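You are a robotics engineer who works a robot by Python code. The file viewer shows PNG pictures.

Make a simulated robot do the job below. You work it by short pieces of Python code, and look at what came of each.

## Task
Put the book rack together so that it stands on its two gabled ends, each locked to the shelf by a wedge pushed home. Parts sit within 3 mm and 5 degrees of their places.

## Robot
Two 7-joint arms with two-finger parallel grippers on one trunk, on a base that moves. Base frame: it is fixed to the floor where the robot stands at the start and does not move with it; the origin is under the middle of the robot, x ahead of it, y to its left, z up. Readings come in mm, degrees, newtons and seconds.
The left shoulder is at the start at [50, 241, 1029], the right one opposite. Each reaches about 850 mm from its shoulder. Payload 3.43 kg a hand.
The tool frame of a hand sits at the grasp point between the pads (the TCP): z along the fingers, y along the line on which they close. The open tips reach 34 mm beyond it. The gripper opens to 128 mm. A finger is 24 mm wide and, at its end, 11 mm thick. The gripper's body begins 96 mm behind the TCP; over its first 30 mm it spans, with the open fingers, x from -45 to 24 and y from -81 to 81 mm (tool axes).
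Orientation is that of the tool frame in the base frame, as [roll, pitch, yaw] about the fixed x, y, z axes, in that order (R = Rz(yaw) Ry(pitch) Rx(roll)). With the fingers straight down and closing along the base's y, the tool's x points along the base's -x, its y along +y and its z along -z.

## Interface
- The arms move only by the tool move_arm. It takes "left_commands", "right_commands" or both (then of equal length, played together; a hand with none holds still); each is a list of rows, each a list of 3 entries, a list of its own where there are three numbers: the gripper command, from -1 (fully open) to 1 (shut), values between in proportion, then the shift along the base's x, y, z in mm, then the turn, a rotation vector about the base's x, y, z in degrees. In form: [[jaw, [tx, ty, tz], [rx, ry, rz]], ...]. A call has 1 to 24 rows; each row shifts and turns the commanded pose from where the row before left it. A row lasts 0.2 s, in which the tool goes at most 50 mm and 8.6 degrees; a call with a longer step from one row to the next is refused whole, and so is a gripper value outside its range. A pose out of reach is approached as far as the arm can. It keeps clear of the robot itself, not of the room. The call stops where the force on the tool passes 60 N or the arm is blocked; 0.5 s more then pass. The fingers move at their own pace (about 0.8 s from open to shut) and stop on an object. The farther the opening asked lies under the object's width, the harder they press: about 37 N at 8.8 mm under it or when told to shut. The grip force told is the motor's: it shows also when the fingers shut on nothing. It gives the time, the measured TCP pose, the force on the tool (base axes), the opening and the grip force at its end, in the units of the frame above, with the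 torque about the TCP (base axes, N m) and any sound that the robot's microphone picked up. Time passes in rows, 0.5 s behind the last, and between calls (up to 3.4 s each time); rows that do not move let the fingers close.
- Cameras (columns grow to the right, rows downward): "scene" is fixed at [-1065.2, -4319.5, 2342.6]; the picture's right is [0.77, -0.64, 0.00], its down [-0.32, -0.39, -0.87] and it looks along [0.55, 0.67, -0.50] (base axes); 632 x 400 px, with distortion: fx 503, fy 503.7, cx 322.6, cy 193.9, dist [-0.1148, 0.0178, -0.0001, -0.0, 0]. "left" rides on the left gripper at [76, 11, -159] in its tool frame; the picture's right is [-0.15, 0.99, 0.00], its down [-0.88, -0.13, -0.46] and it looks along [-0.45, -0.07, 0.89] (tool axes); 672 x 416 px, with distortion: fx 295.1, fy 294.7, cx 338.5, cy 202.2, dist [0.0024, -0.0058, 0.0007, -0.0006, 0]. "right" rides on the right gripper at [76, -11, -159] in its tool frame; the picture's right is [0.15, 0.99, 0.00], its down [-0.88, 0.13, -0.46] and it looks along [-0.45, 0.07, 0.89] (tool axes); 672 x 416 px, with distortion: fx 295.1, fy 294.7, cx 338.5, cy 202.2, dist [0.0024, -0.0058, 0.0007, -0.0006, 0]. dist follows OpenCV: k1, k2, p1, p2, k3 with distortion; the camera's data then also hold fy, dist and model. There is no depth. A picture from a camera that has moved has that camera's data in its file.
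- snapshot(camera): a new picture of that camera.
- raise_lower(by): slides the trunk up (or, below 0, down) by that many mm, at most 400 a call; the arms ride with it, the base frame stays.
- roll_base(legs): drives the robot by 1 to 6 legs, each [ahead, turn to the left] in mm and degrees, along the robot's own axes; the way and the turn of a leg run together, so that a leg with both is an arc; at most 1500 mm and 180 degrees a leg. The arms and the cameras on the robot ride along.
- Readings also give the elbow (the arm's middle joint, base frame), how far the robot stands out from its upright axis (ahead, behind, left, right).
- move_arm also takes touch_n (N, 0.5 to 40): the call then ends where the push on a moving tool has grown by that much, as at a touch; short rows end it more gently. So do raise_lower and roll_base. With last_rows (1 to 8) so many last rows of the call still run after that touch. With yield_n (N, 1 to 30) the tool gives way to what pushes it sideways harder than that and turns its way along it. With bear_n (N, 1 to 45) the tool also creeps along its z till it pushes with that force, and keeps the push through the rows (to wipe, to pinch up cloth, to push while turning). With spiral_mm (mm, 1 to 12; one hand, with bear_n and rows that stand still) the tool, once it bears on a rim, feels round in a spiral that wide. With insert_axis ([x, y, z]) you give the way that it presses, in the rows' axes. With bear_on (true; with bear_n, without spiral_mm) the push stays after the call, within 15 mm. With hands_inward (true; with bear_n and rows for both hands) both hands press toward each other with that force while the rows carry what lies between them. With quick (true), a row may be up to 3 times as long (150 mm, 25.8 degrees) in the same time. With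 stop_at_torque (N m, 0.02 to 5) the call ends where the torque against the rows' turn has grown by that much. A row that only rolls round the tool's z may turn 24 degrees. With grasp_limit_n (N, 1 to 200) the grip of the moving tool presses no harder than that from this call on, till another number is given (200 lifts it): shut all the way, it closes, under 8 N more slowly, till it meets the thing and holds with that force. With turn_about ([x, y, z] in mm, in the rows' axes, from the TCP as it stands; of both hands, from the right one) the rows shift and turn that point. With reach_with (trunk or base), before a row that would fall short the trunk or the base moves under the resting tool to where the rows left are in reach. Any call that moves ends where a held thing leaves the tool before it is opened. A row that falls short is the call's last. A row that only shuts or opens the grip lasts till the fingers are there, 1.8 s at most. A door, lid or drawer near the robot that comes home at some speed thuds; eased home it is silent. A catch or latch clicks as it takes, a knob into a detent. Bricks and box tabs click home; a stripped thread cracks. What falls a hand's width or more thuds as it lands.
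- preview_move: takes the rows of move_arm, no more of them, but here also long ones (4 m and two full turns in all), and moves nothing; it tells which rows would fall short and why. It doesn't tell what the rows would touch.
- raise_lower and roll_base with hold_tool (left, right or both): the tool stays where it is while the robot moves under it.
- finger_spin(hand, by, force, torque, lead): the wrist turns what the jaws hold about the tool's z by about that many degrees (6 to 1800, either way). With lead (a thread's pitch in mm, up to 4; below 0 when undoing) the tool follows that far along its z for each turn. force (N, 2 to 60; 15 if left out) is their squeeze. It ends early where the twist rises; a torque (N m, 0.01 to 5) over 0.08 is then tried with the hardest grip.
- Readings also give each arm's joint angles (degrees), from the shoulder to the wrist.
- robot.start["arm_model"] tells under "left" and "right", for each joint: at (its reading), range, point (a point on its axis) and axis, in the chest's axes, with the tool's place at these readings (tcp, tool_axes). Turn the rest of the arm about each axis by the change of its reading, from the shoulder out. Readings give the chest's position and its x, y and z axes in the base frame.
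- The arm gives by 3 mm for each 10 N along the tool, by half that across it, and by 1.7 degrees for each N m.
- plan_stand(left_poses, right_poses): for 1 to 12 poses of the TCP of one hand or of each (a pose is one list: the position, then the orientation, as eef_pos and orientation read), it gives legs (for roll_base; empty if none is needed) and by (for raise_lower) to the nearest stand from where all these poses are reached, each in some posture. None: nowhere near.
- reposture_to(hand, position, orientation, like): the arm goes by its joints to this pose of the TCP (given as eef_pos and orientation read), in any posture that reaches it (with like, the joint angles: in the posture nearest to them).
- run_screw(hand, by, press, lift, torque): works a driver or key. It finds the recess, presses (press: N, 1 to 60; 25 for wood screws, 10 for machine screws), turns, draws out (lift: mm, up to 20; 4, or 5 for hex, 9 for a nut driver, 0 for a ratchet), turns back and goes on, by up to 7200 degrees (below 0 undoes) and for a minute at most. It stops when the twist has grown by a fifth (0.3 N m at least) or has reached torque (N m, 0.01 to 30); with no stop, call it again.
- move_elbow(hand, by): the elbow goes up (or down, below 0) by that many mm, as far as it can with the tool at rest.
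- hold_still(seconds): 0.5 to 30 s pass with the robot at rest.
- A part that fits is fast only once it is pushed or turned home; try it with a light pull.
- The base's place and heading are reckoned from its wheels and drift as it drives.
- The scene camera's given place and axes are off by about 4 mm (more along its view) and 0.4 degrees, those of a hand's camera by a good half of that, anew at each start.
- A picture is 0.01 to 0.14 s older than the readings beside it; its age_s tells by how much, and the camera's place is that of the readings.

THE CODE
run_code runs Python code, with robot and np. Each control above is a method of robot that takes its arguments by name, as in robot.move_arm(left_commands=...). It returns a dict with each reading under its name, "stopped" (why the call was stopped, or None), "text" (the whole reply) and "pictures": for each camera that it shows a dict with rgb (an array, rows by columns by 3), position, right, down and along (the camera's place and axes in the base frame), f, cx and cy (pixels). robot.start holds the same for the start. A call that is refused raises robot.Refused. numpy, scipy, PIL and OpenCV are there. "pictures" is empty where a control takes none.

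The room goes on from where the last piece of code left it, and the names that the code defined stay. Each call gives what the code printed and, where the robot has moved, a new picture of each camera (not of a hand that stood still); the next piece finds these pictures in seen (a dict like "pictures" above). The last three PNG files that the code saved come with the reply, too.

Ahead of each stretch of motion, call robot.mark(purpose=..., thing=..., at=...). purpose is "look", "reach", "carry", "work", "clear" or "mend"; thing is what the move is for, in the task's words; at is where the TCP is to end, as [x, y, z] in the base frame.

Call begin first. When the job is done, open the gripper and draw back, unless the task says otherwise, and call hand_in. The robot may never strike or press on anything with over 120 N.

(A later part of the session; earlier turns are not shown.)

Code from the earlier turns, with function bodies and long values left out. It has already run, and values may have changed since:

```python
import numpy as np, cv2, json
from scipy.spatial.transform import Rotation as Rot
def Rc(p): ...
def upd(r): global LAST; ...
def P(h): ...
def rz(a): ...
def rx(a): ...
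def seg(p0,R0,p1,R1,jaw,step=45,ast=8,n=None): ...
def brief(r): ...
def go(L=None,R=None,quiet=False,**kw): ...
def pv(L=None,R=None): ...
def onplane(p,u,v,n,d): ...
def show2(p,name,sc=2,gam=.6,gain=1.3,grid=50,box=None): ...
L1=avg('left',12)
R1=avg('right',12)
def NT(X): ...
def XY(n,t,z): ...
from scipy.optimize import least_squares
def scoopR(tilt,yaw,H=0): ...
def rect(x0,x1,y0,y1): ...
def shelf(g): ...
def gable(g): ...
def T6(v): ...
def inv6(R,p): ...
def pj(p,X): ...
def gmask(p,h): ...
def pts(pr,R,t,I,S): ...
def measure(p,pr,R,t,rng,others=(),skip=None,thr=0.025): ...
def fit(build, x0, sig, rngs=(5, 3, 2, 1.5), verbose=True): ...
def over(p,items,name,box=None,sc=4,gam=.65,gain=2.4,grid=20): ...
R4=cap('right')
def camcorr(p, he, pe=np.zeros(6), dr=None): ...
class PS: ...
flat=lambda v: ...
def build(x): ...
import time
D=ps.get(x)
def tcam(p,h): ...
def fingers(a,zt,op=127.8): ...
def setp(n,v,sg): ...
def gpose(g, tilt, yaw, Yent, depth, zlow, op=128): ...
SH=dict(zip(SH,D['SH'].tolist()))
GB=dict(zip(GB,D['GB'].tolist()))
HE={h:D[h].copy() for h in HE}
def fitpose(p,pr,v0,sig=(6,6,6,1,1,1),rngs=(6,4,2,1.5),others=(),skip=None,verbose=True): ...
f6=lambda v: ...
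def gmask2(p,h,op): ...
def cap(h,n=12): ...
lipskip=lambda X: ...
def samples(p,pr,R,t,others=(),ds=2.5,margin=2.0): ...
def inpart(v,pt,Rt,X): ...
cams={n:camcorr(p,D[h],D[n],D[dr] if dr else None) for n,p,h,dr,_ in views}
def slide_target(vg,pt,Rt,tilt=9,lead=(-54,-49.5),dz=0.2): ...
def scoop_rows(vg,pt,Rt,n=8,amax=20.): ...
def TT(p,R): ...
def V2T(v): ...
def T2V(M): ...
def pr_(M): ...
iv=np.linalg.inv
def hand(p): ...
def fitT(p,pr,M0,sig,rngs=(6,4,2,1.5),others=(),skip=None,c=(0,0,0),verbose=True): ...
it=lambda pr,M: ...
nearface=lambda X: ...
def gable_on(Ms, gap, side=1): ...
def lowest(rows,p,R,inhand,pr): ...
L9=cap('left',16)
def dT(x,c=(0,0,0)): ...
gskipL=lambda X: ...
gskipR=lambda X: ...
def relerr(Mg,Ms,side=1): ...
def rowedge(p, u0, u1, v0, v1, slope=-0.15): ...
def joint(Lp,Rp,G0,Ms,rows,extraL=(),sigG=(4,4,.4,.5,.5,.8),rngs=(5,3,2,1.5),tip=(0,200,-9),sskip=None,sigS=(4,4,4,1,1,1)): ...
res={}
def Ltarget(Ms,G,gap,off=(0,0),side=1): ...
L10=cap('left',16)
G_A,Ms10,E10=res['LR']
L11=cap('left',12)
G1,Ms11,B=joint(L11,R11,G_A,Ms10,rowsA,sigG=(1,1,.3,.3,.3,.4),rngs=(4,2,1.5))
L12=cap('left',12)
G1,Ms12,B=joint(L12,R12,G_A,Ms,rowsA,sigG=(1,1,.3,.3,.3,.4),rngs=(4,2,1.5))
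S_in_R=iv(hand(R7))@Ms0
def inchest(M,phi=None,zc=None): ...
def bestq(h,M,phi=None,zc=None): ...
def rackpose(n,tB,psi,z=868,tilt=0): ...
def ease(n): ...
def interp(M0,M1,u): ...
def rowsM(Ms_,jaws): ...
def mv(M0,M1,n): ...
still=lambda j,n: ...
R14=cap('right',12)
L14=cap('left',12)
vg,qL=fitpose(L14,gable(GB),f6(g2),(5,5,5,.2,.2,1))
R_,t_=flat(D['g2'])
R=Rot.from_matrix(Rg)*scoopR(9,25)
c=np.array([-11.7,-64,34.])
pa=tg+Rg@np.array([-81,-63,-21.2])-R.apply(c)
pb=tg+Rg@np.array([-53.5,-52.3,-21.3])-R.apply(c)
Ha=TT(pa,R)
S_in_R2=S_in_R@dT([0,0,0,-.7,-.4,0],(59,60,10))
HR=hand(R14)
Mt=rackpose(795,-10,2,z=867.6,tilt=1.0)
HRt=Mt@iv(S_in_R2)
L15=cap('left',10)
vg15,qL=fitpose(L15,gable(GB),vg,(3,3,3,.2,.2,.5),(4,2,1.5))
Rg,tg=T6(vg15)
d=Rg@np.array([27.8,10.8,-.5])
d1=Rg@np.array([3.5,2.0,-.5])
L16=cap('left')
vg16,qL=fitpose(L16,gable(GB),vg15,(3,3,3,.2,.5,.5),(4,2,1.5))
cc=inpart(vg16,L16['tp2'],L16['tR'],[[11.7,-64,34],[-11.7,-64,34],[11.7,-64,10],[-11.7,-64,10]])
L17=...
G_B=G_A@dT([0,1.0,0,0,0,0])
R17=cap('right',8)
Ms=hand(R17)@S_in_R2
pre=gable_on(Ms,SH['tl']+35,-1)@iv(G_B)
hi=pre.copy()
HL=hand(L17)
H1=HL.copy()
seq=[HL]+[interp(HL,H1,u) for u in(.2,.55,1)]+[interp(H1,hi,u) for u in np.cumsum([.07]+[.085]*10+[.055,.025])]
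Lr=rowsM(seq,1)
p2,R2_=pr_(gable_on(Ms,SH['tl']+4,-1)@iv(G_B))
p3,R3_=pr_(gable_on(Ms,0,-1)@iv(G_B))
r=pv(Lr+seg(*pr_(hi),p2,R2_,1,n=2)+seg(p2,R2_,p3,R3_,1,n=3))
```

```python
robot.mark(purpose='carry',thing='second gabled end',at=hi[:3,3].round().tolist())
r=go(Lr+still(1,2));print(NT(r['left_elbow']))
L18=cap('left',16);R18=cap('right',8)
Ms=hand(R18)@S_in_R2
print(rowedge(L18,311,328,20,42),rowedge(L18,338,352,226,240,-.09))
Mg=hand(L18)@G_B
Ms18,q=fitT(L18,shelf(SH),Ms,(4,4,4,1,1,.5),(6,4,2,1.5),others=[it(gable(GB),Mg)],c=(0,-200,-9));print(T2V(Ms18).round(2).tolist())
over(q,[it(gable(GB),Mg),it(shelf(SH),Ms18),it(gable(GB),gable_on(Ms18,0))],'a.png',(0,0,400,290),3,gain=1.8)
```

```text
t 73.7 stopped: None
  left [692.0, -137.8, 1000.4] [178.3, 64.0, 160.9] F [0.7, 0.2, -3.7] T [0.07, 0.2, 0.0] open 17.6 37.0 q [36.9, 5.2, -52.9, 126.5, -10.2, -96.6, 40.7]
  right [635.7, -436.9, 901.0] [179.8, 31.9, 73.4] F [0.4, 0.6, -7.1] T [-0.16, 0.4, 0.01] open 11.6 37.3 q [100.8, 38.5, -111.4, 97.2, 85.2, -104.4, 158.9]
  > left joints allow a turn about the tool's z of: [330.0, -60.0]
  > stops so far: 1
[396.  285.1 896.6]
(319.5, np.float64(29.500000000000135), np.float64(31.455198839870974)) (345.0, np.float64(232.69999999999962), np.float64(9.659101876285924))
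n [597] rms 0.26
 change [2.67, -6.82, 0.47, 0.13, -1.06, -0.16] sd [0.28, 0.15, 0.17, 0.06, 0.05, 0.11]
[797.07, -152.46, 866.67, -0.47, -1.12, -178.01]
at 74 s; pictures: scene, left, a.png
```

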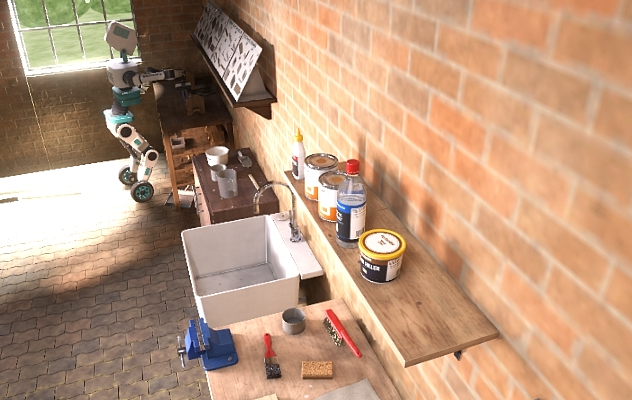

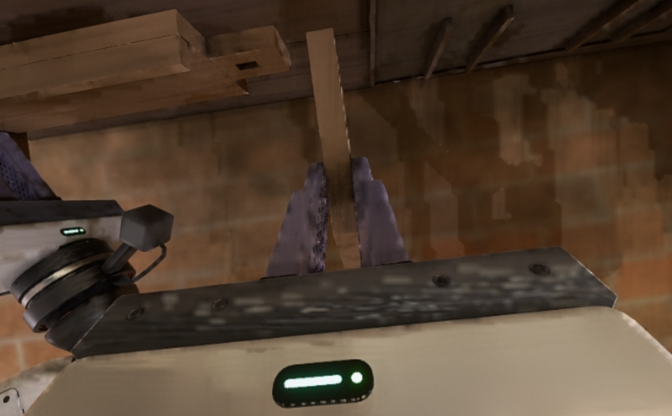

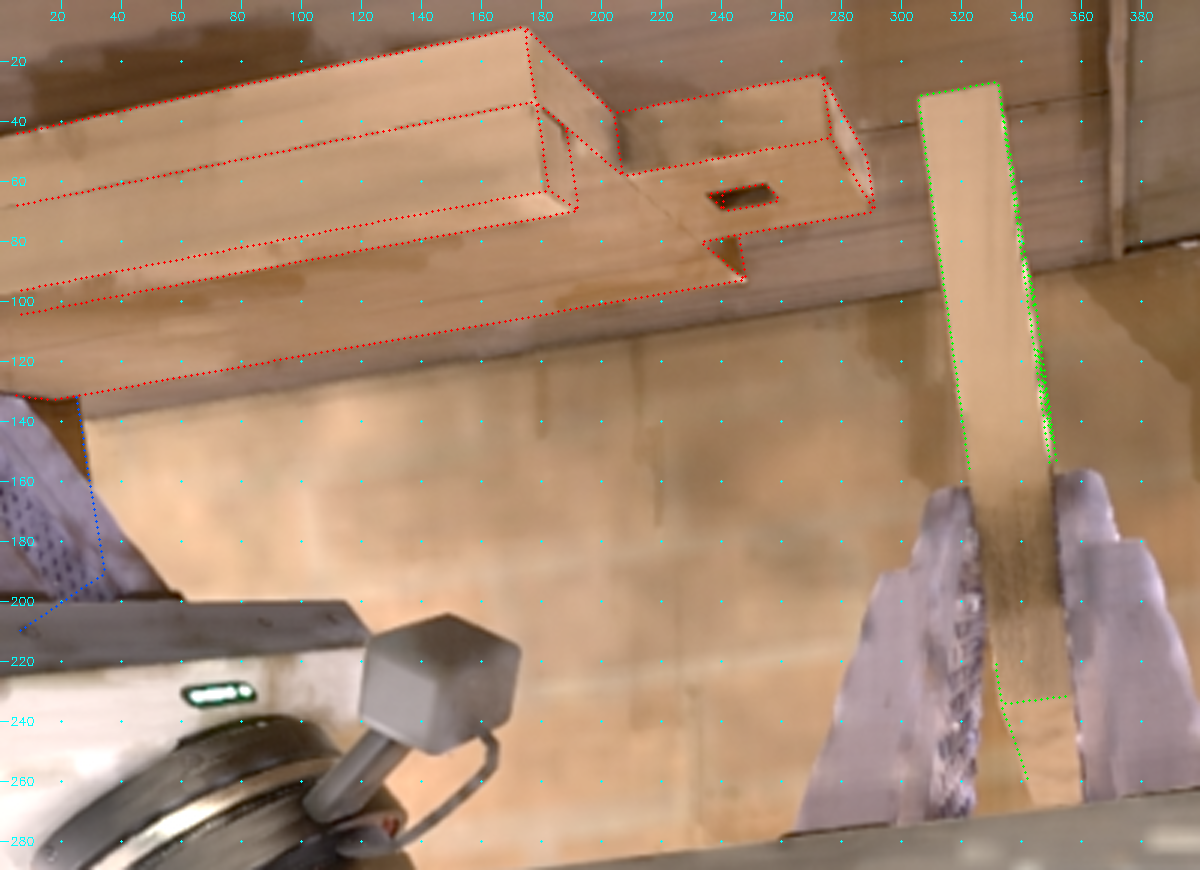

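```python
HL=hand(L18);Ht=gable_on(Ms18,SH['tl']+8,-1)@iv(G_B)
Hm=interp(HL,Ht,.7);Hm[:3,3]-=Ms18[:3,1]*5
robot.mark(purpose='carry',thing='second gabled end',at=Ht[:3,3].round().tolist())
r=go(rowsM([HL]+[interp(HL,Hm,u) for u in(.2,.6,1)]+[interp(Hm,Ht,u) for u in(.55,.85,1)],1)+still(1,3))
L19=cap('left',20)
rowsB=[rowedge(L19,311,328,20,42)[:2],rowedge(L19,338,352,226,240,-.09)[:2]];print(rowsB)
for sigS in((4,4,4,1,1,1),(4,4,4,.1,.1,.04)):
    G1,Ms19,B=joint(L19,None,G_B,Ms18,rowsB,sigG=(2,2,.3,.3,.3,.3),rngs=(4,3,2,1.5),tip=(0,-200,-9),sigS=sigS);E19=relerr(hand(L19)@G1,Ms19,-1);print(iv(G1)[:3,3].round(2),T2V(Ms19).round(2).tolist())
over(B[0][0],[B[0][1:4],B[1][1:4],it(gable(GB),gable_on(Ms19,0))],'a.png',(0,15,400,275),3,gain=1.8)
over(B[0][0],[B[0][1:4],B[1][1:4]],'b.png',(190,100,340,200),9,gain=1.8)
```

```text
t 75.8 stopped: None
  left [684.3, -160.4, 917.6] [178.4, 63.2, 161.0] F [0.6, 0.6, -3.6] T [0.07, 0.21, -0.01] open 17.6 36.9 q [29.2, 7.5, -60.2, 119.9, -18.5, -85.8, 47.8]
  right [635.6, -437.0, 901.0] [179.8, 31.9, 73.4] F [0.2, 0.4, -6.6] T [-0.15, 0.41, 0.02] open 11.6 37.3 q [101.0, 38.5, -111.3, 97.2, 85.3, -104.5, 158.9]
  > left joints allow a turn about the tool's z of: [310.0, -50.0]
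  > stops so far: 1
[(319.5, np.float64(29.600000000000136)), (345.0, np.float64(231.59999999999968))]
 n [98, 576] G [ 1.52  0.61  0.07 -0.04  0.01 -0.09] 0.55 rows [-0.02  0.02]
 S [ 1.92  0.91 -1.08  0.03  0.27 -0.3 ]  Rcam [0. 0. 0. 0. 0. 0.]
 mortise off: across 3.44, down -0.51, gap 67.64; turn [ 0.04 -0.07  0.13]
[-92.82 -56.78  -8.62] [794.06, -153.46, 865.73, -0.44, -0.85, -178.31]
 n [98, 580] G [ 1.52  0.61  0.07 -0.04  0.01 -0.09] 0.55 rows [-0.02  0.02]
 S [ 2.71  0.56 -1.   -0.08  0.08 -0.  ]  Rcam [0. 0. 0. 0. 0. 0.]
 mortise off: across 4.40, down -0.38, gap 67.27; turn [-0.06  0.23 -0.06]
[-92.82 -56.78  -8.62] [794.33, -153.11, 865.46, -0.54, -1.04, -178.01]
at 76 s; pictures: scene, left, a.png, b.png
```

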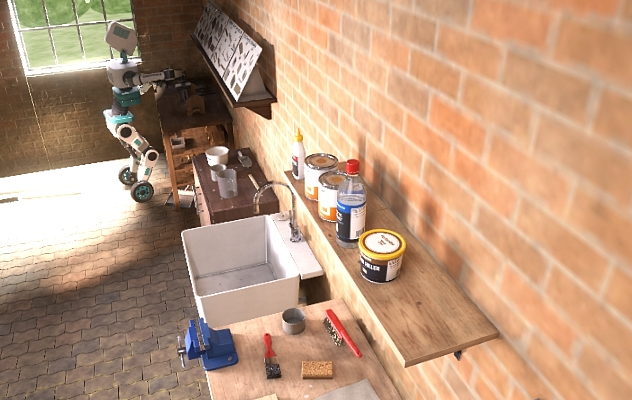

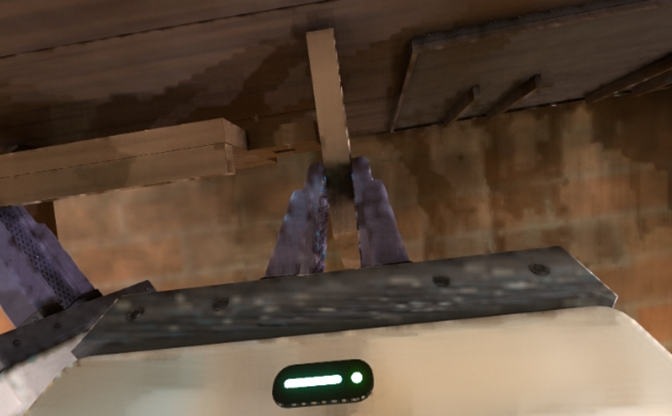

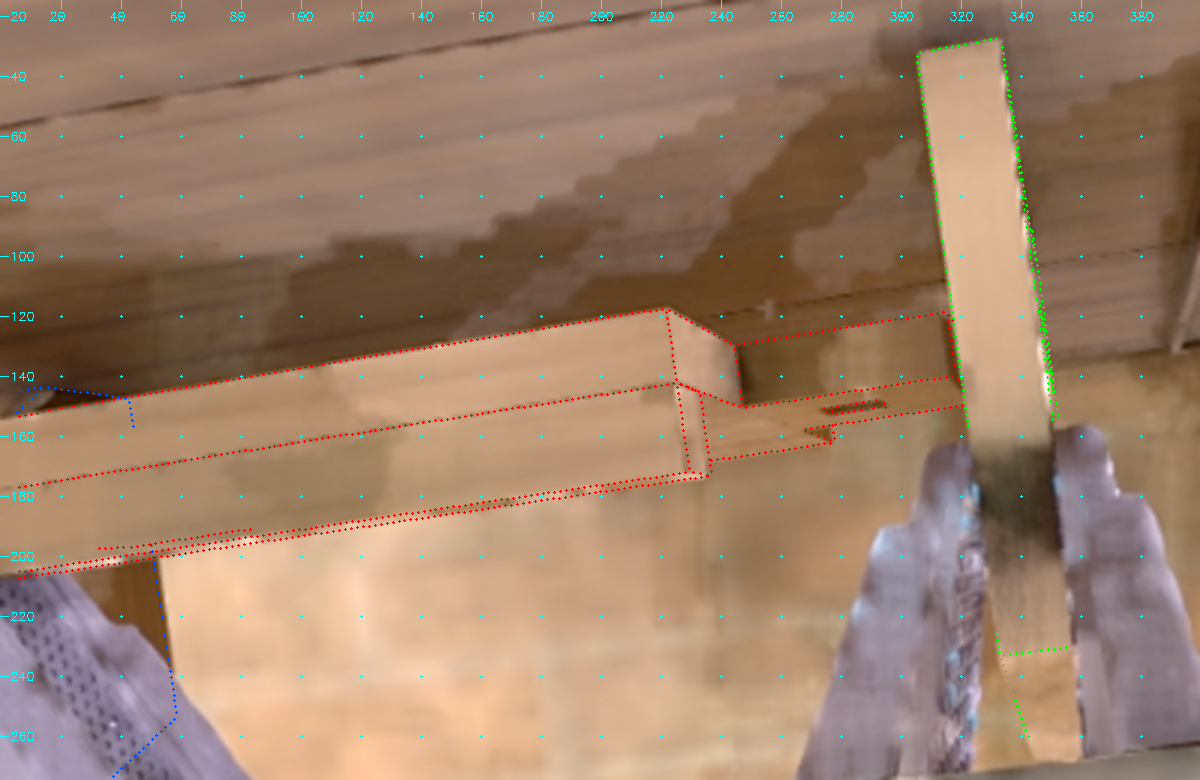

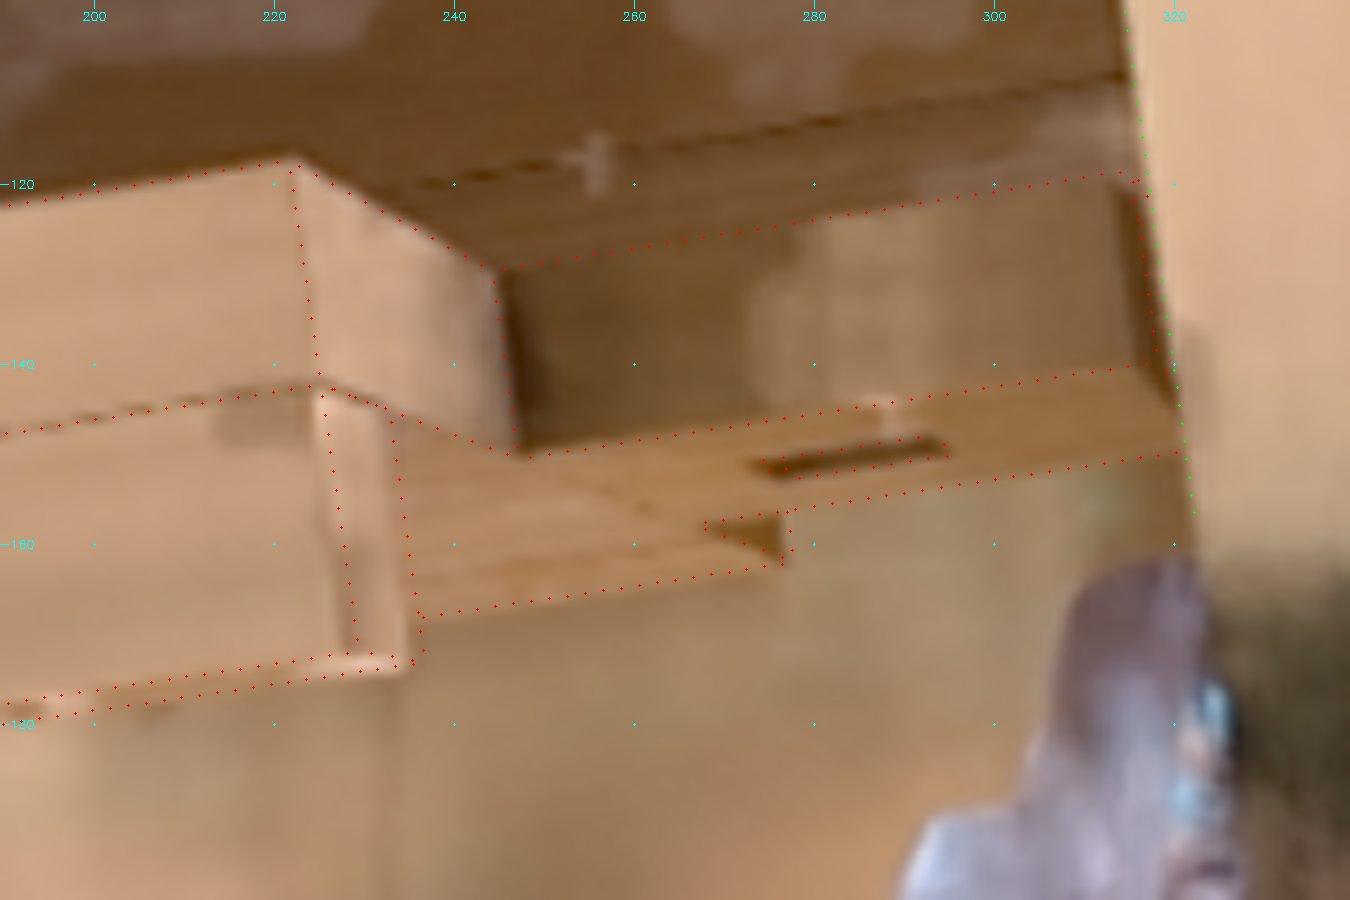

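```python
def shelf(g):
    L,Wd,tw,tl=g['L'],g['W'],g['tw'],g['tl'];li=g.get('li',0)
    o=[(-Wd,-L),(-tw,-L),(-tw,-L-tl),(tw,-L-tl),(tw,-L),(Wd,-L),(Wd,L),(tw,L),(tw,L+tl),(-tw,L+tl),(-tw,L),(-Wd,L)]
    hs=[rect(-g['hw'],g['hw'],L+g['h0'],L+g['h1']),rect(-g['hw'],g['hw'],-L-g['h1'],-L-g['h0'])]
    return [(o,hs,-g['T'],0),(rect(Wd-g['lt'],Wd,-L+li,L-li),[],0,g['lh'])]
SH['li']=.6
seam=lambda X:(X[:,0]>52)&(np.abs(X[:,2])<.1)
seam2=lambda X:seam(X)|((X[:,2]>20)&(X[:,0]<60))
ps2=PS();ps2.add('SH',list(SH.values()),1.0)
Mph={'a':res['LR'][1],'b':Ms11,'c':Ms12,'d':Ms18}
for k in Mph: ps2.add(k,np.zeros(6),[5,5,5,1,1,1])
ps2.add('s',np.r_[D['s']],[4,4,4,.5]);ps2.add('dep',0,2);ps2.add('dv',0,1)
vw=[('L9',L9,'a',0),('L10',L10,'a',0),('L11',L11,'b',0),('L12',L12,'c',0),('L18',L18,'d',1),('L19',L19,'d',1)]
for v in vw: ps2.add(v[0],np.zeros(6),[.6,.6,.6,.12,.12,.12])
ow=[('L1',camcorr(L1,D['left'],D['L1'],D['d0'])),('R1',camcorr(R1,D['right'],D['R1'],D['d0'])),('R4',camcorr(R4,D['right'],D['R4']))]
for v in ow: ps2.add(v[0],np.zeros(6),[1.5,1.5,1.5,.2,.2,.2])
def b2(x,aux=False):
    d=ps2.get(x);g=dict(zip(SH,d['SH']));sp=shelf(g);gp=gable(GB);o=[];rel={}
    for n,p,k,ph in vw:
        q=camcorr(p,HE['left'],d[n]);S=Mph[k]@dT(d[k],(0,200*(1-2*ph),-9))
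        q0=camcorr(p,HE['left']);Cn=TT(q['position'],Rc(q).T)@iv(TT(q0['position'],Rc(q0).T))
        Mg=Cn@hand(p)@(G_B if ph else G_A)@dT([d['dep'][0],d['dv'][0],0,0,0,0])
        oth=[it(gp,Mg)];o.append((q,*it(sp,S),oth,seam2 if n in('L9','L10','L11','L12','L19') else seam))
        sd_=1-2*ph;R=rx(-90) if sd_==1 else rz(180)*rx(-90);Mo=S@TT(np.array([0,sd_*(g['L']+GB['T']),-g['T']/2]),R)
        rel[n]=(iv(Mo)@Mg,iv(Cn)@S)
    for n,q in ow: o.append((camcorr(q,np.zeros(6),d[n]),sp,*flat(d['s'])))
    return (o,rel) if aux else o
def fit2(build,extra,x0,sig,rngs):
    x=np.array(x0,float);x0=x.copy();sig=np.array(sig,float)
    for rng in rngs:
        Bs=build(x);M=[measure(b[0],b[1],b[2],b[3],rng,*b[4:]) for b in Bs]
        M=[(m[0],m[1],m[2],m[3],m[4]/np.sqrt(np.maximum(1,np.bincount(m[0])[m[0]]/8))) for m in M]   # long edges count no more than short ones
        def f(x):
            r=np.concatenate([((pj(b[0],pts(b[1],b[2],b[3],m[0],m[1]))[0]-m[2])*m[3]).sum(1) for b,m in zip(build(x),M)]);w=np.concatenate([m[4] for m in M]);c=max(.4,rng/4)
            return np.r_[w*np.sign(r)*c*np.sqrt(np.log1p((r/c)**2)),extra(x),.7*(x-x0)/sig]
        rs=least_squares(f,x,max_nfev=15);x=rs.x
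    return x,.7*np.sqrt(np.diag(np.linalg.inv(rs.jac.T@rs.jac)))
def ex2(x):
    rel=b2(x,True)[1];return np.r_[rel['L11'][0][:2,3]/.5,rel['L12'][0][:2,3]/.5]
t0=time.time();x2,sd2=fit2(b2,ex2,ps2.x,ps2.sig,(5,3,2));d2=ps2.get(x2);e2=ps2.get(sd2);print(time.time()-t0)
print({k:(round(a,2),round(b,2)) for k,a,b in zip(SH,d2['SH'].tolist(),e2['SH'].tolist())})
for k in list(d2)[1:]: print(k,d2[k].round(2).tolist(),e2[k].round(2).tolist())
B,rel=b2(x2,True)
for k,(E_,S) in rel.items(): print(k,E_[:3,3].round(2),Rot.from_matrix(E_[:3,:3]).as_rotvec(degrees=True).round(2))
over(B[5][0],[B[5][1:4],B[5][4][0]],'b.png',(190,100,340,200),9,gain=1.8);over(B[4][0],[B[4][1:4],B[4][4][0]],'a.png',(160,0,310,100),9,gain=1.8)
```

```text
12.594240188598633
{'L': (149.21, 0.47), 'W': (64.96, 0.24), 'T': (17.46, 0.11), 'tw': (25.11, 0.16), 'tl': (61.06, 0.23), 'h0': (16.26, 0.52), 'h1': (34.86, 0.46), 'hw': (6.25, 0.24), 'lt': (11.84, 0.26), 'lh': (21.41, 0.17), 'li': (1.33, 0.17)}
a [0.45, -0.29, -0.21, 0.12, -0.17, 0.43] [1.11, 0.93, 0.61, 0.09, 0.15, 0.14]
b [-1.29, 0.03, 0.12, 0.03, 0.05, 0.08] [1.1, 1.05, 0.83, 0.13, 0.19, 0.16]
c [1.24, -0.66, -0.43, -0.04, -0.1, -0.17] [1.11, 0.95, 0.84, 0.13, 0.2, 0.18]
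d [1.68, 0.57, -0.54, 0.11, 0.28, -0.23] [1.07, 0.92, 0.66, 0.12, 0.18, 0.18]
s [835.66, -189.37, 817.8, -0.92] [1.24, 1.36, 1.37, 0.14]
dep [-2.27] [0.92]
dv [-0.02] [0.31]
L9 [-0.08, 0.04, -0.02, -0.0, -0.01, -0.01] [0.48, 0.49, 0.54, 0.1, 0.09, 0.09]
L10 [0.08, -0.03, 0.02, 0.01, 0.0, 0.0] [0.48, 0.49, 0.54, 0.1, 0.09, 0.09]
L11 [0.0, -0.0, 0.02, -0.0, -0.0, -0.0] [0.6, 0.6, 0.6, 0.12, 0.12, 0.12]
L12 [0.01, 0.01, -0.02, 0.0, 0.0, 0.0] [0.6, 0.6, 0.6, 0.12, 0.12, 0.12]
L18 [-0.18, -0.47, -0.65, 0.05, -0.09, 0.03] [0.52, 0.52, 0.55, 0.1, 0.1, 0.1]
L19 [0.19, 0.48, 0.66, -0.01, 0.08, -0.02] [0.51, 0.52, 0.55, 0.1, 0.1, 0.1]
L1 [0.31, 0.16, -0.36, -0.04, -0.03, 0.06] [1.37, 1.3, 1.34, 0.15, 0.13, 0.14]
R1 [0.05, 0.16, -0.56, 0.02, -0.08, -0.05] [1.25, 1.25, 1.23, 0.14, 0.14, 0.11]
R4 [-0.45, -0.85, 0.28, -0.05, 0.05, -0.01] [1.19, 1.21, 1.28, 0.15, 0.14, 0.16]
L9 [ 1.    0.92 78.47] [ 0.08  0.47 -0.1 ]
L10 [-2.82  0.82 64.46] [ 0.09  0.46 -0.09]
L11 [-4.000e-02  3.000e-02  5.361e+01] [-0.01  0.38 -0.52]
L12 [ 0.11 -0.03  1.33] [ 0.45 -0.09 -0.1 ]
L18 [ -1.55 -83.81  90.74] [ 0.21  0.08 -0.52]
L19 [ 0.07 -1.11 67.41] [ 0.14 -0.08  0.21]
at 76 s; pictures: b.png, a.png
```

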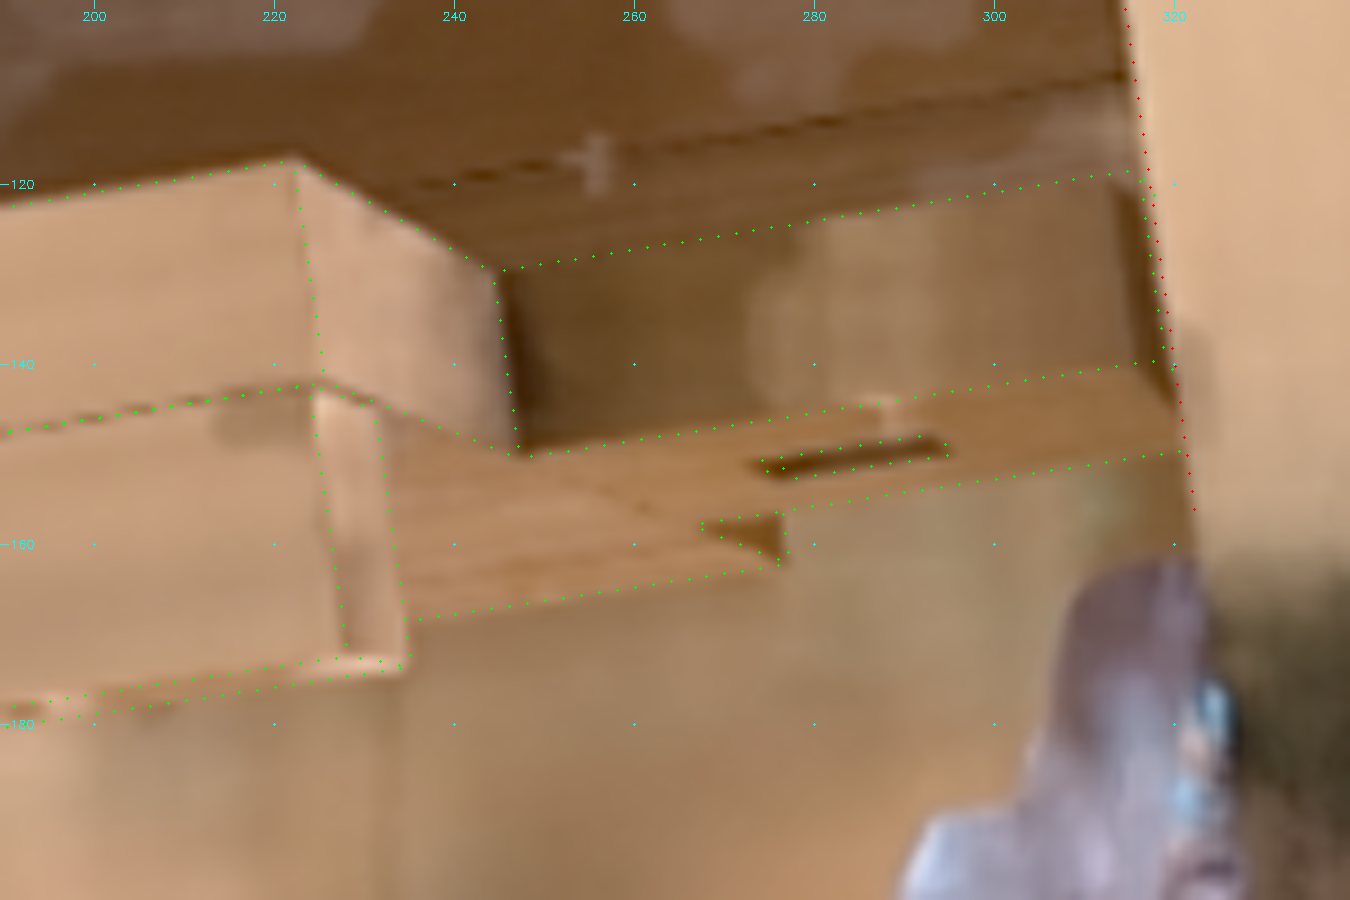

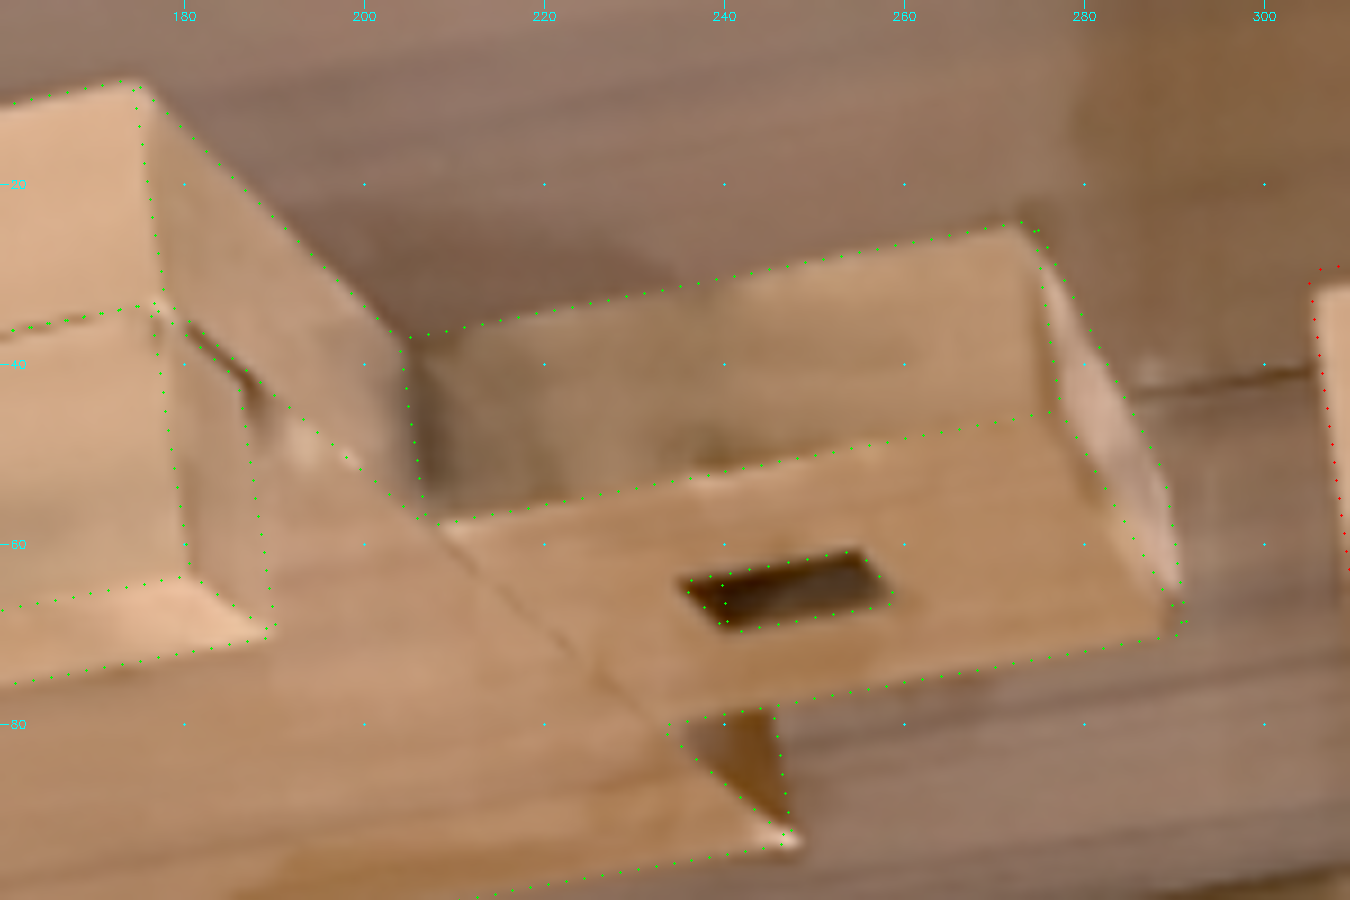

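```python
SH=dict(zip(SH,d2['SH'].tolist()));Ms19=rel['L19'][1];G_B=G_B@dT([d2['dep'][0],0,0,0,0,0]);Mg=hand(L19)@G_B;ax=Mg[:3,:3]
c=-ax[:,0]*.4+ax[:,1]*1.0;inn=Ms19[:3,1]
robot.mark(purpose='work',thing='second gabled end onto the tenon',at=(P('left')+inn*67).round().tolist())
pa=P('left')
r=go([[1,(c+inn*2).tolist(),[0,0,0]],[1,(inn*2).tolist(),[0,0,0]]]+[[1,(inn*1.3).tolist(),[0,0,0]]]*8,touch_n=4)
print((P('left')-pa)@ax)
L20=cap('left',12)
rowsB=[rowedge(L20,311,328,20,42)[:2],(345,232.75)];print(rowsB)
G1,Ms20,B=joint(L20,None,G_B,Ms19,rowsB,sigG=(2,2,.3,.3,.3,.3),rngs=(4,3,2,1.5),tip=(0,-200,-9),sigS=(4,4,4,.5,.5,.3),sskip=seam2);E20=relerr(hand(L20)@G1,Ms20,-1);print(T2V(Ms20).round(2).tolist())
over(B[0][0],[B[0][1:4],B[1][1:4]],'b.png',(190,100,380,200),7,gain=1.8)
```

```text
t 78.5 stopped: stopped in row 10 (left hand): the force on the tool changed by as much as was asked; the commanded pose now lies on the row's line, as far along as the tool got
  left [682.1, -171.6, 916.3] [178.2, 63.1, 161.6] F [0.4, 0.7, -2.7] T [0.08, 0.19, 0.07] open 17.6 36.7 q [29.8, 5.8, -61.7, 118.3, -19.7, -86.7, 49.0]
  right [634.0, -437.3, 900.2] [-179.9, 32.0, 73.6] F [-0.5, -0.2, -7.7] T [-0.06, 0.41, -0.02] open 11.6 37.7 q [101.0, 38.8, -111.4, 97.4, 85.4, -104.7, 158.7]
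  > left joints allow a turn about the tool's z of: [300.0, -50.0]
  > stops so far: 1
  > stopped in row 10 (left hand): the force on the tool changed by as much as was asked; the commanded pose now lies on the row's line, as far along as the tool got
[  1.19980949   1.17555801 -11.36435306]
[(319.5, np.float64(29.600000000000136)), (345, 232.75)]
 n [98, 319] G [ 2.63 -0.02  0.11  0.02  0.02 -0.11] 0.47 rows [-0.03  0.03]
 S [-0.76  2.72 -0.5  -0.06 -0.02  0.3 ]  Rcam [0. 0. 0. 0. 0. 0.]
 mortise off: across 2.72, down -0.63, gap 60.30; turn [ 0.19 -0.54  0.17]
[795.45, -156.19, 865.12, -0.44, -0.89, -178.01]
at 78 s; pictures: scene, left, b.png
```

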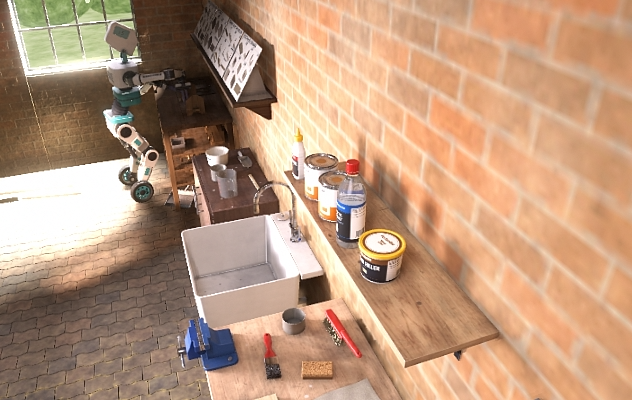

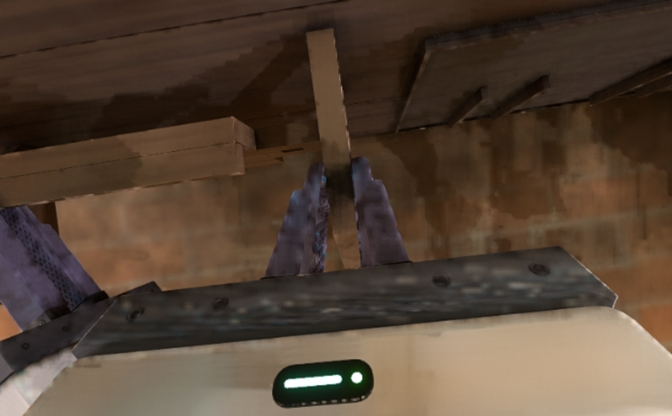

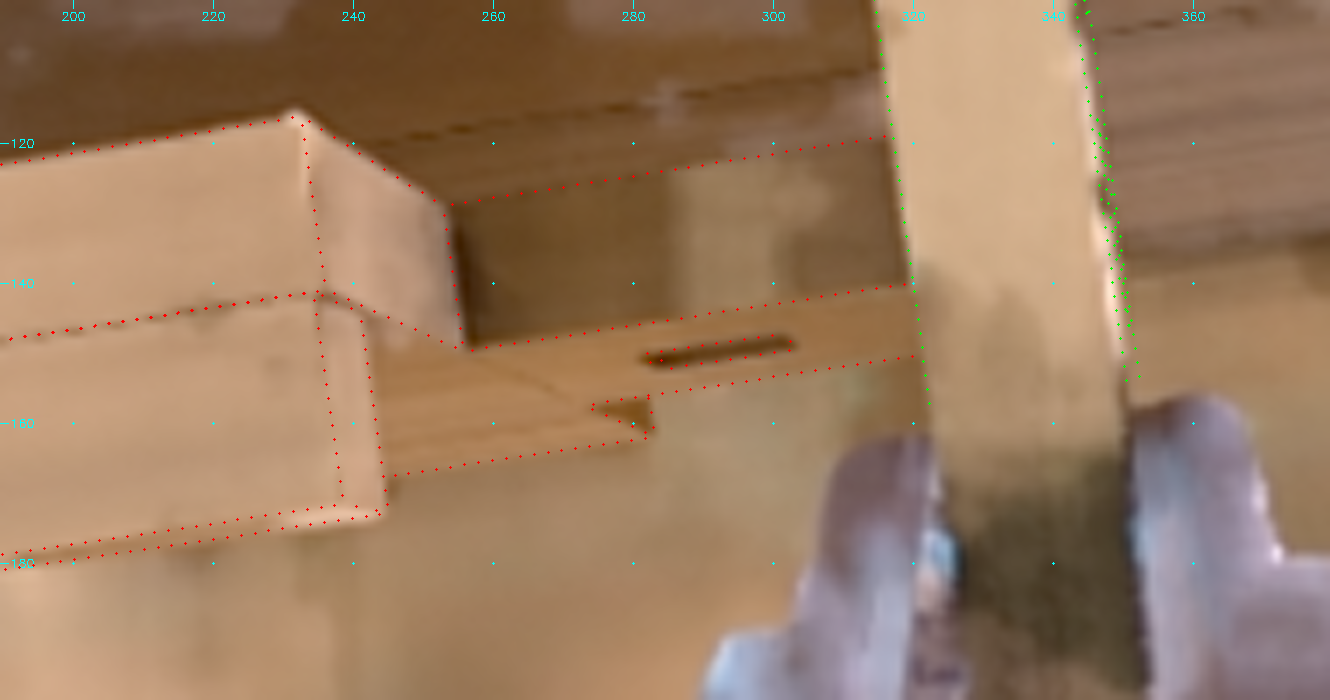

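```python
r=upd(robot.hold_still(seconds=1.0));brief(r)
for h in('left','right'): print(h,(np.array(r[h+'_force'])@ax).round(2),(np.array(r[h+'_wrist_torque'])@ax).round(2))
vw.append(('L20',L20,'e',1));Mph['e']=Ms20;ps2.x=list(x2);ps2.add('e',np.zeros(6),[5,5,5,1,1,1]);ps2.add('L20',np.zeros(6),[.6,.6,.6,.12,.12,.12])
G_Bk=G_B.copy();G_B=G_B@dT([-d2['dep'][0],0,0,0,0,0])
x3,sd3=fit2(b2,ex2,ps2.x,ps2.sig,(3,2));B,rel=b2(x3,True);G_B=G_Bk
for k,(E_,S) in rel.items(): print(k,E_[:3,3].round(2),Rot.from_matrix(E_[:3,:3]).as_rotvec(degrees=True).round(2))
print(ps2.get(x3)['dep'])
```

```text
t 79.5 stopped: None
  left [681.6, -171.3, 916.7] [178.2, 63.1, 161.3] F [0.9, 1.6, -2.9] T [0.23, 0.18, 0.19] open 17.6 37.0 q [29.8, 5.9, -61.7, 118.5, -19.6, -86.7, 48.9]
  right [633.8, -437.5, 900.4] [-179.8, 32.0, 73.7] F [-1.4, -1.7, -7.9] T [0.01, 0.43, 0.03] open 11.6 37.1 q [101.0, 38.8, -111.4, 97.5, 85.4, -104.6, 158.7]
  > stops so far: 1
left [0.45 2.91 1.77] [ 0.16 -0.19  0.24]
right [-0.69  7.9  -2.11] [-0.12 -0.02  0.41]
L9 [ 0.58  0.86 78.44] [ 0.08  0.5  -0.05]
L10 [-3.22  0.75 64.44] [ 0.09  0.5  -0.04]
L11 [-5.000e-02  5.000e-02  5.342e+01] [-0.02  0.45 -0.51]
L12 [ 0.06 -0.03  1.22] [ 0.44 -0.02 -0.08]
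L18 [ -1.73 -83.66  90.54] [ 0.21  0.06 -0.58]
L19 [ 0.64 -0.98 67.02] [ 0.16 -0.13  0.2 ]
L20 [ 0.64 -0.38 59.73] [ 0.15 -0.4   0.31]
[-2.79865016]
at 79 s; pictures: scene
```

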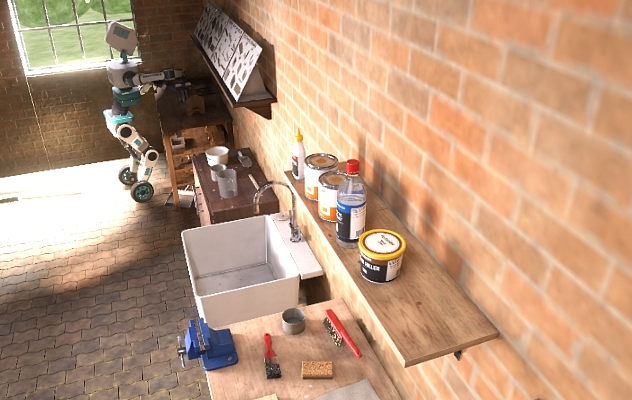

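```python
pa=P('left');c=-ax[:,0]*.5+ax[:,1]*.8
robot.mark(purpose='work',thing='second gabled end onto the tenon',at=(P('left')+inn*60).round().tolist())
r=go([[1,c.tolist(),[0,0,0]]]+[[1,(inn*1.0).tolist(),[0,0,0]]]*7+still(1,2),touch_n=7)
print((P('left')-pa)@ax)
for h in('left','right'): print(h,(np.array(r[h+'_force'])@ax).round(2),(np.array(r[h+'_wrist_torque'])@ax).round(2))
L21=cap('left',12)
rowsB=[rowedge(L21,311,328,20,42)[:2],(345,232.75)];print(rowsB)
G1,Ms21,B=joint(L21,None,G_B,Ms20,rowsB,sigG=(2,2,.3,.3,.3,.3),rngs=(5,3,2,1.5),tip=(0,-200,-9),sigS=(4,4,4,.5,.5,.3),sskip=seam2);E21=relerr(hand(L21)@G1,Ms21,-1);print(T2V(Ms21).round(2).tolist())
over(B[0][0],[B[0][1:4],B[1][1:4]],'b.png',(190,100,380,200),7,gain=1.8)
```

```text
t 81.7 stopped: None
  left [680.2, -174.0, 913.7] [176.6, 63.3, 160.3] F [2.9, 5.9, -3.4] T [0.46, -0.02, 0.4] open 17.6 37.3 q [29.8, 4.8, -62.5, 117.3, -21.1, -87.2, 49.1]
  right [632.8, -440.0, 899.7] [-179.7, 32.2, 73.6] F [-2.5, -6.3, -7.1] T [0.04, 0.53, -0.02] open 11.6 37.3 q [101.0, 38.9, -111.5, 97.4, 85.4, -104.8, 158.5]
  > left joints allow a turn about the tool's z of: [300.0, -50.0]
  > stops so far: 1
[-0.49194358  2.98266821 -3.01855626]
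left [1.11 3.44 6.46] [ 0.44 -0.41  0.12]
right [-0.41  7.05 -6.82] [-0.12  0.03  0.52]
[(319.5, np.float64(29.600000000000136)), (345, 232.75)]
 n [98, 310] G [ 2.62 -0.02  0.26  0.13  0.04 -0.12] 0.64 rows [-0.03  0.03]
 S [ 7.71  0.1  -0.02  0.28 -0.82 -0.29]  Rcam [-0.  0.  0.  0.  0.  0.]
 mortise off: across 9.78, down 0.42, gap 57.63; turn [ 1.28 -0.96 -0.88]
[786.9, -156.55, 866.21, -0.15, -1.7, -178.29]
at 82 s; pictures: scene, left, b.png
```

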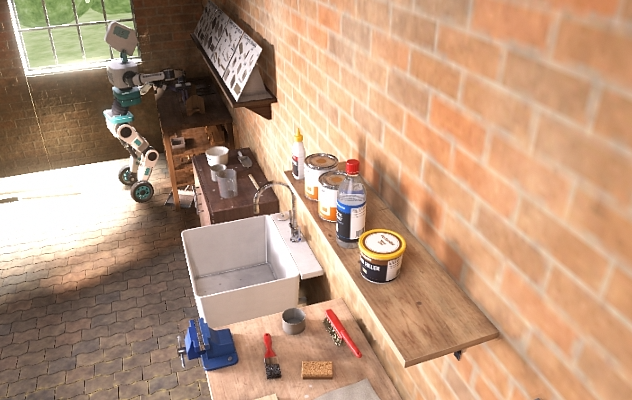

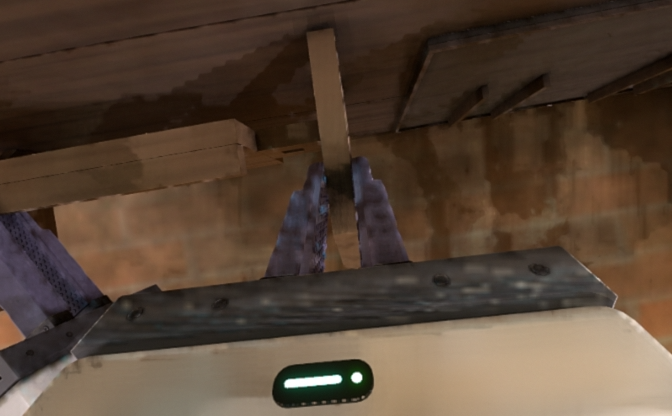

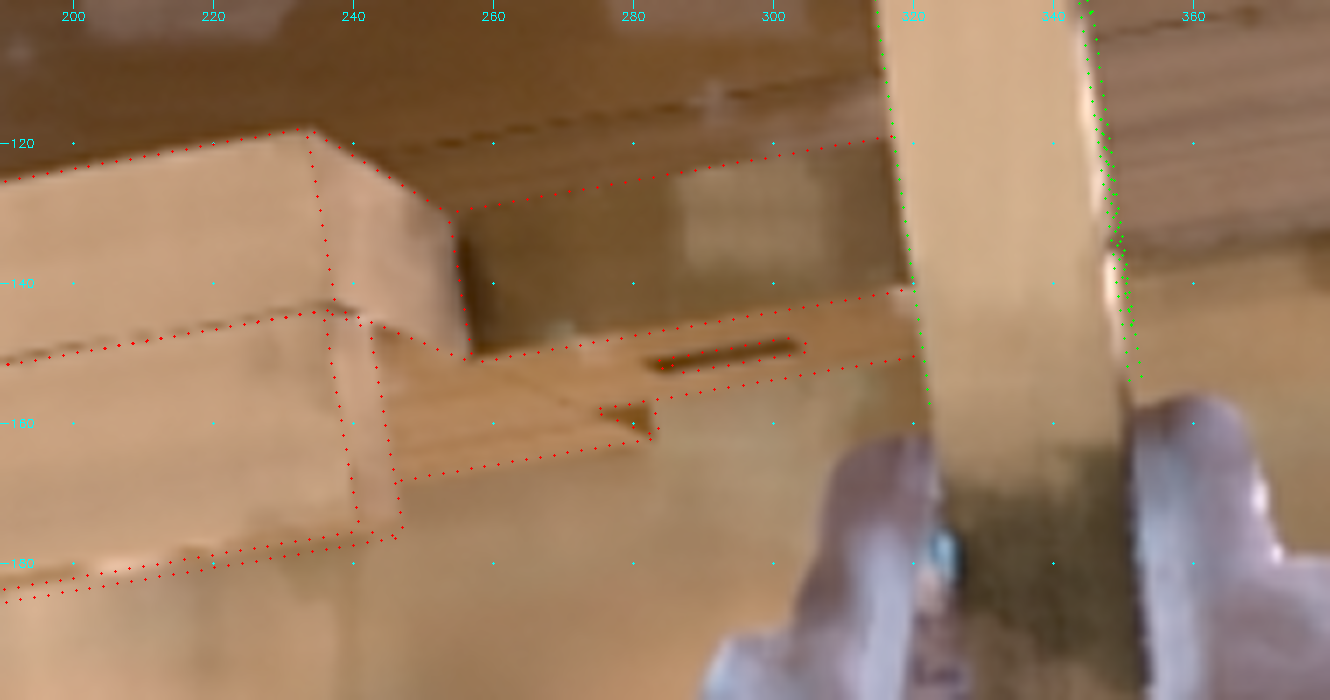

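```python
pa=P('left')
robot.mark(purpose='mend',thing='second gabled end onto the tenon',at=(P('left')-inn*4).round().tolist())
r=go([[1,(-inn*3.2).tolist(),[0,0,0]]]*2+[[1,(ax[:,1]*.6-ax[:,0]*.35).tolist(),[0,0,0]]]*3+still(1,4))
print((P('left')-pa)@ax)
for h in('left','right'): print(h,(np.array(r[h+'_force'])@ax).round(2),(np.array(r[h+'_wrist_torque'])@ax).round(2))
L22=cap('left',16)
def relB(p,S0,k=(5,3,2)):
    ql=camcorr(p,HE['left']);Mg=hand(p)@G_B;sp=shelf(SH)
    mk=lambda x:S0@dT(x,(0,-200,-9))
    x,sd=fit2(lambda x:[(ql,*it(sp,mk(x)),[it(gable(GB),Mg)],seam2)],lambda x:np.zeros(0),np.zeros(6),[3,3,3,.5,.5,.3],k)
    print(' foot row',rowedge(p,311,328,20,42)[1].round(2));relerr(Mg,mk(x),-1);print(' shelf',T2V(mk(x)).round(2).tolist());return mk(x),ql,Mg
for p in(L19,L20,L21,L22): S_,ql,Mg=relB(p,Ms20)
Ms22=S_;over(ql,[it(gable(GB),Mg),it(shelf(SH),S_)],'b.png',(190,100,380,200),7,gain=1.8)
```

```text
t 83.6 stopped: None
  left [679.3, -168.9, 914.2] [178.6, 63.6, 161.4] F [1.2, 1.5, -1.5] T [0.06, 0.0, 0.09] open 17.6 37.4 q [29.1, 6.3, -62.0, 118.6, -20.3, -85.9, 49.2]
  right [633.3, -437.6, 900.1] [-179.7, 32.1, 74.1] F [-2.2, 0.3, -7.3] T [-0.08, 0.6, 0.13] open 11.6 37.0 q [101.0, 38.6, -111.4, 97.4, 85.4, -104.8, 158.5]
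  > left joints allow a turn about the tool's z of: [300.0, -50.0]
  > stops so far: 1
[-2.36274606 -0.41438816  4.61689436]
left [0.74 1.5  1.77] [ 0.06 -0.09  0.02]
right [-2.05  7.34 -0.42] [-0.25 -0.12  0.55]
 foot row 29.6
 mortise off: across 2.05, down -1.05, gap 66.72; turn [ 0.51 -0.06  0.49]
 shelf [791.65, -152.85, 867.43, -0.01, -0.58, -178.29]
 foot row 29.6
 mortise off: across 2.63, down -0.42, gap 59.34; turn [ 0.68 -0.6   0.51]
 shelf [792.64, -155.4, 867.27, 0.08, -0.66, -178.05]
 foot row 29.6
 mortise off: across 1.02, down -0.53, gap 59.26; turn [ 1.13 -0.8  -0.03]
 shelf [793.59, -158.34, 864.76, -0.17, -0.97, -178.11]
 foot row 29.5
 mortise off: across 0.53, down -0.32, gap 59.09; turn [ 0.35  0.02 -0.34]
 shelf [793.34, -155.45, 865.13, -0.07, -1.01, -177.98]
at 84 s; pictures: scene, left, b.png
```

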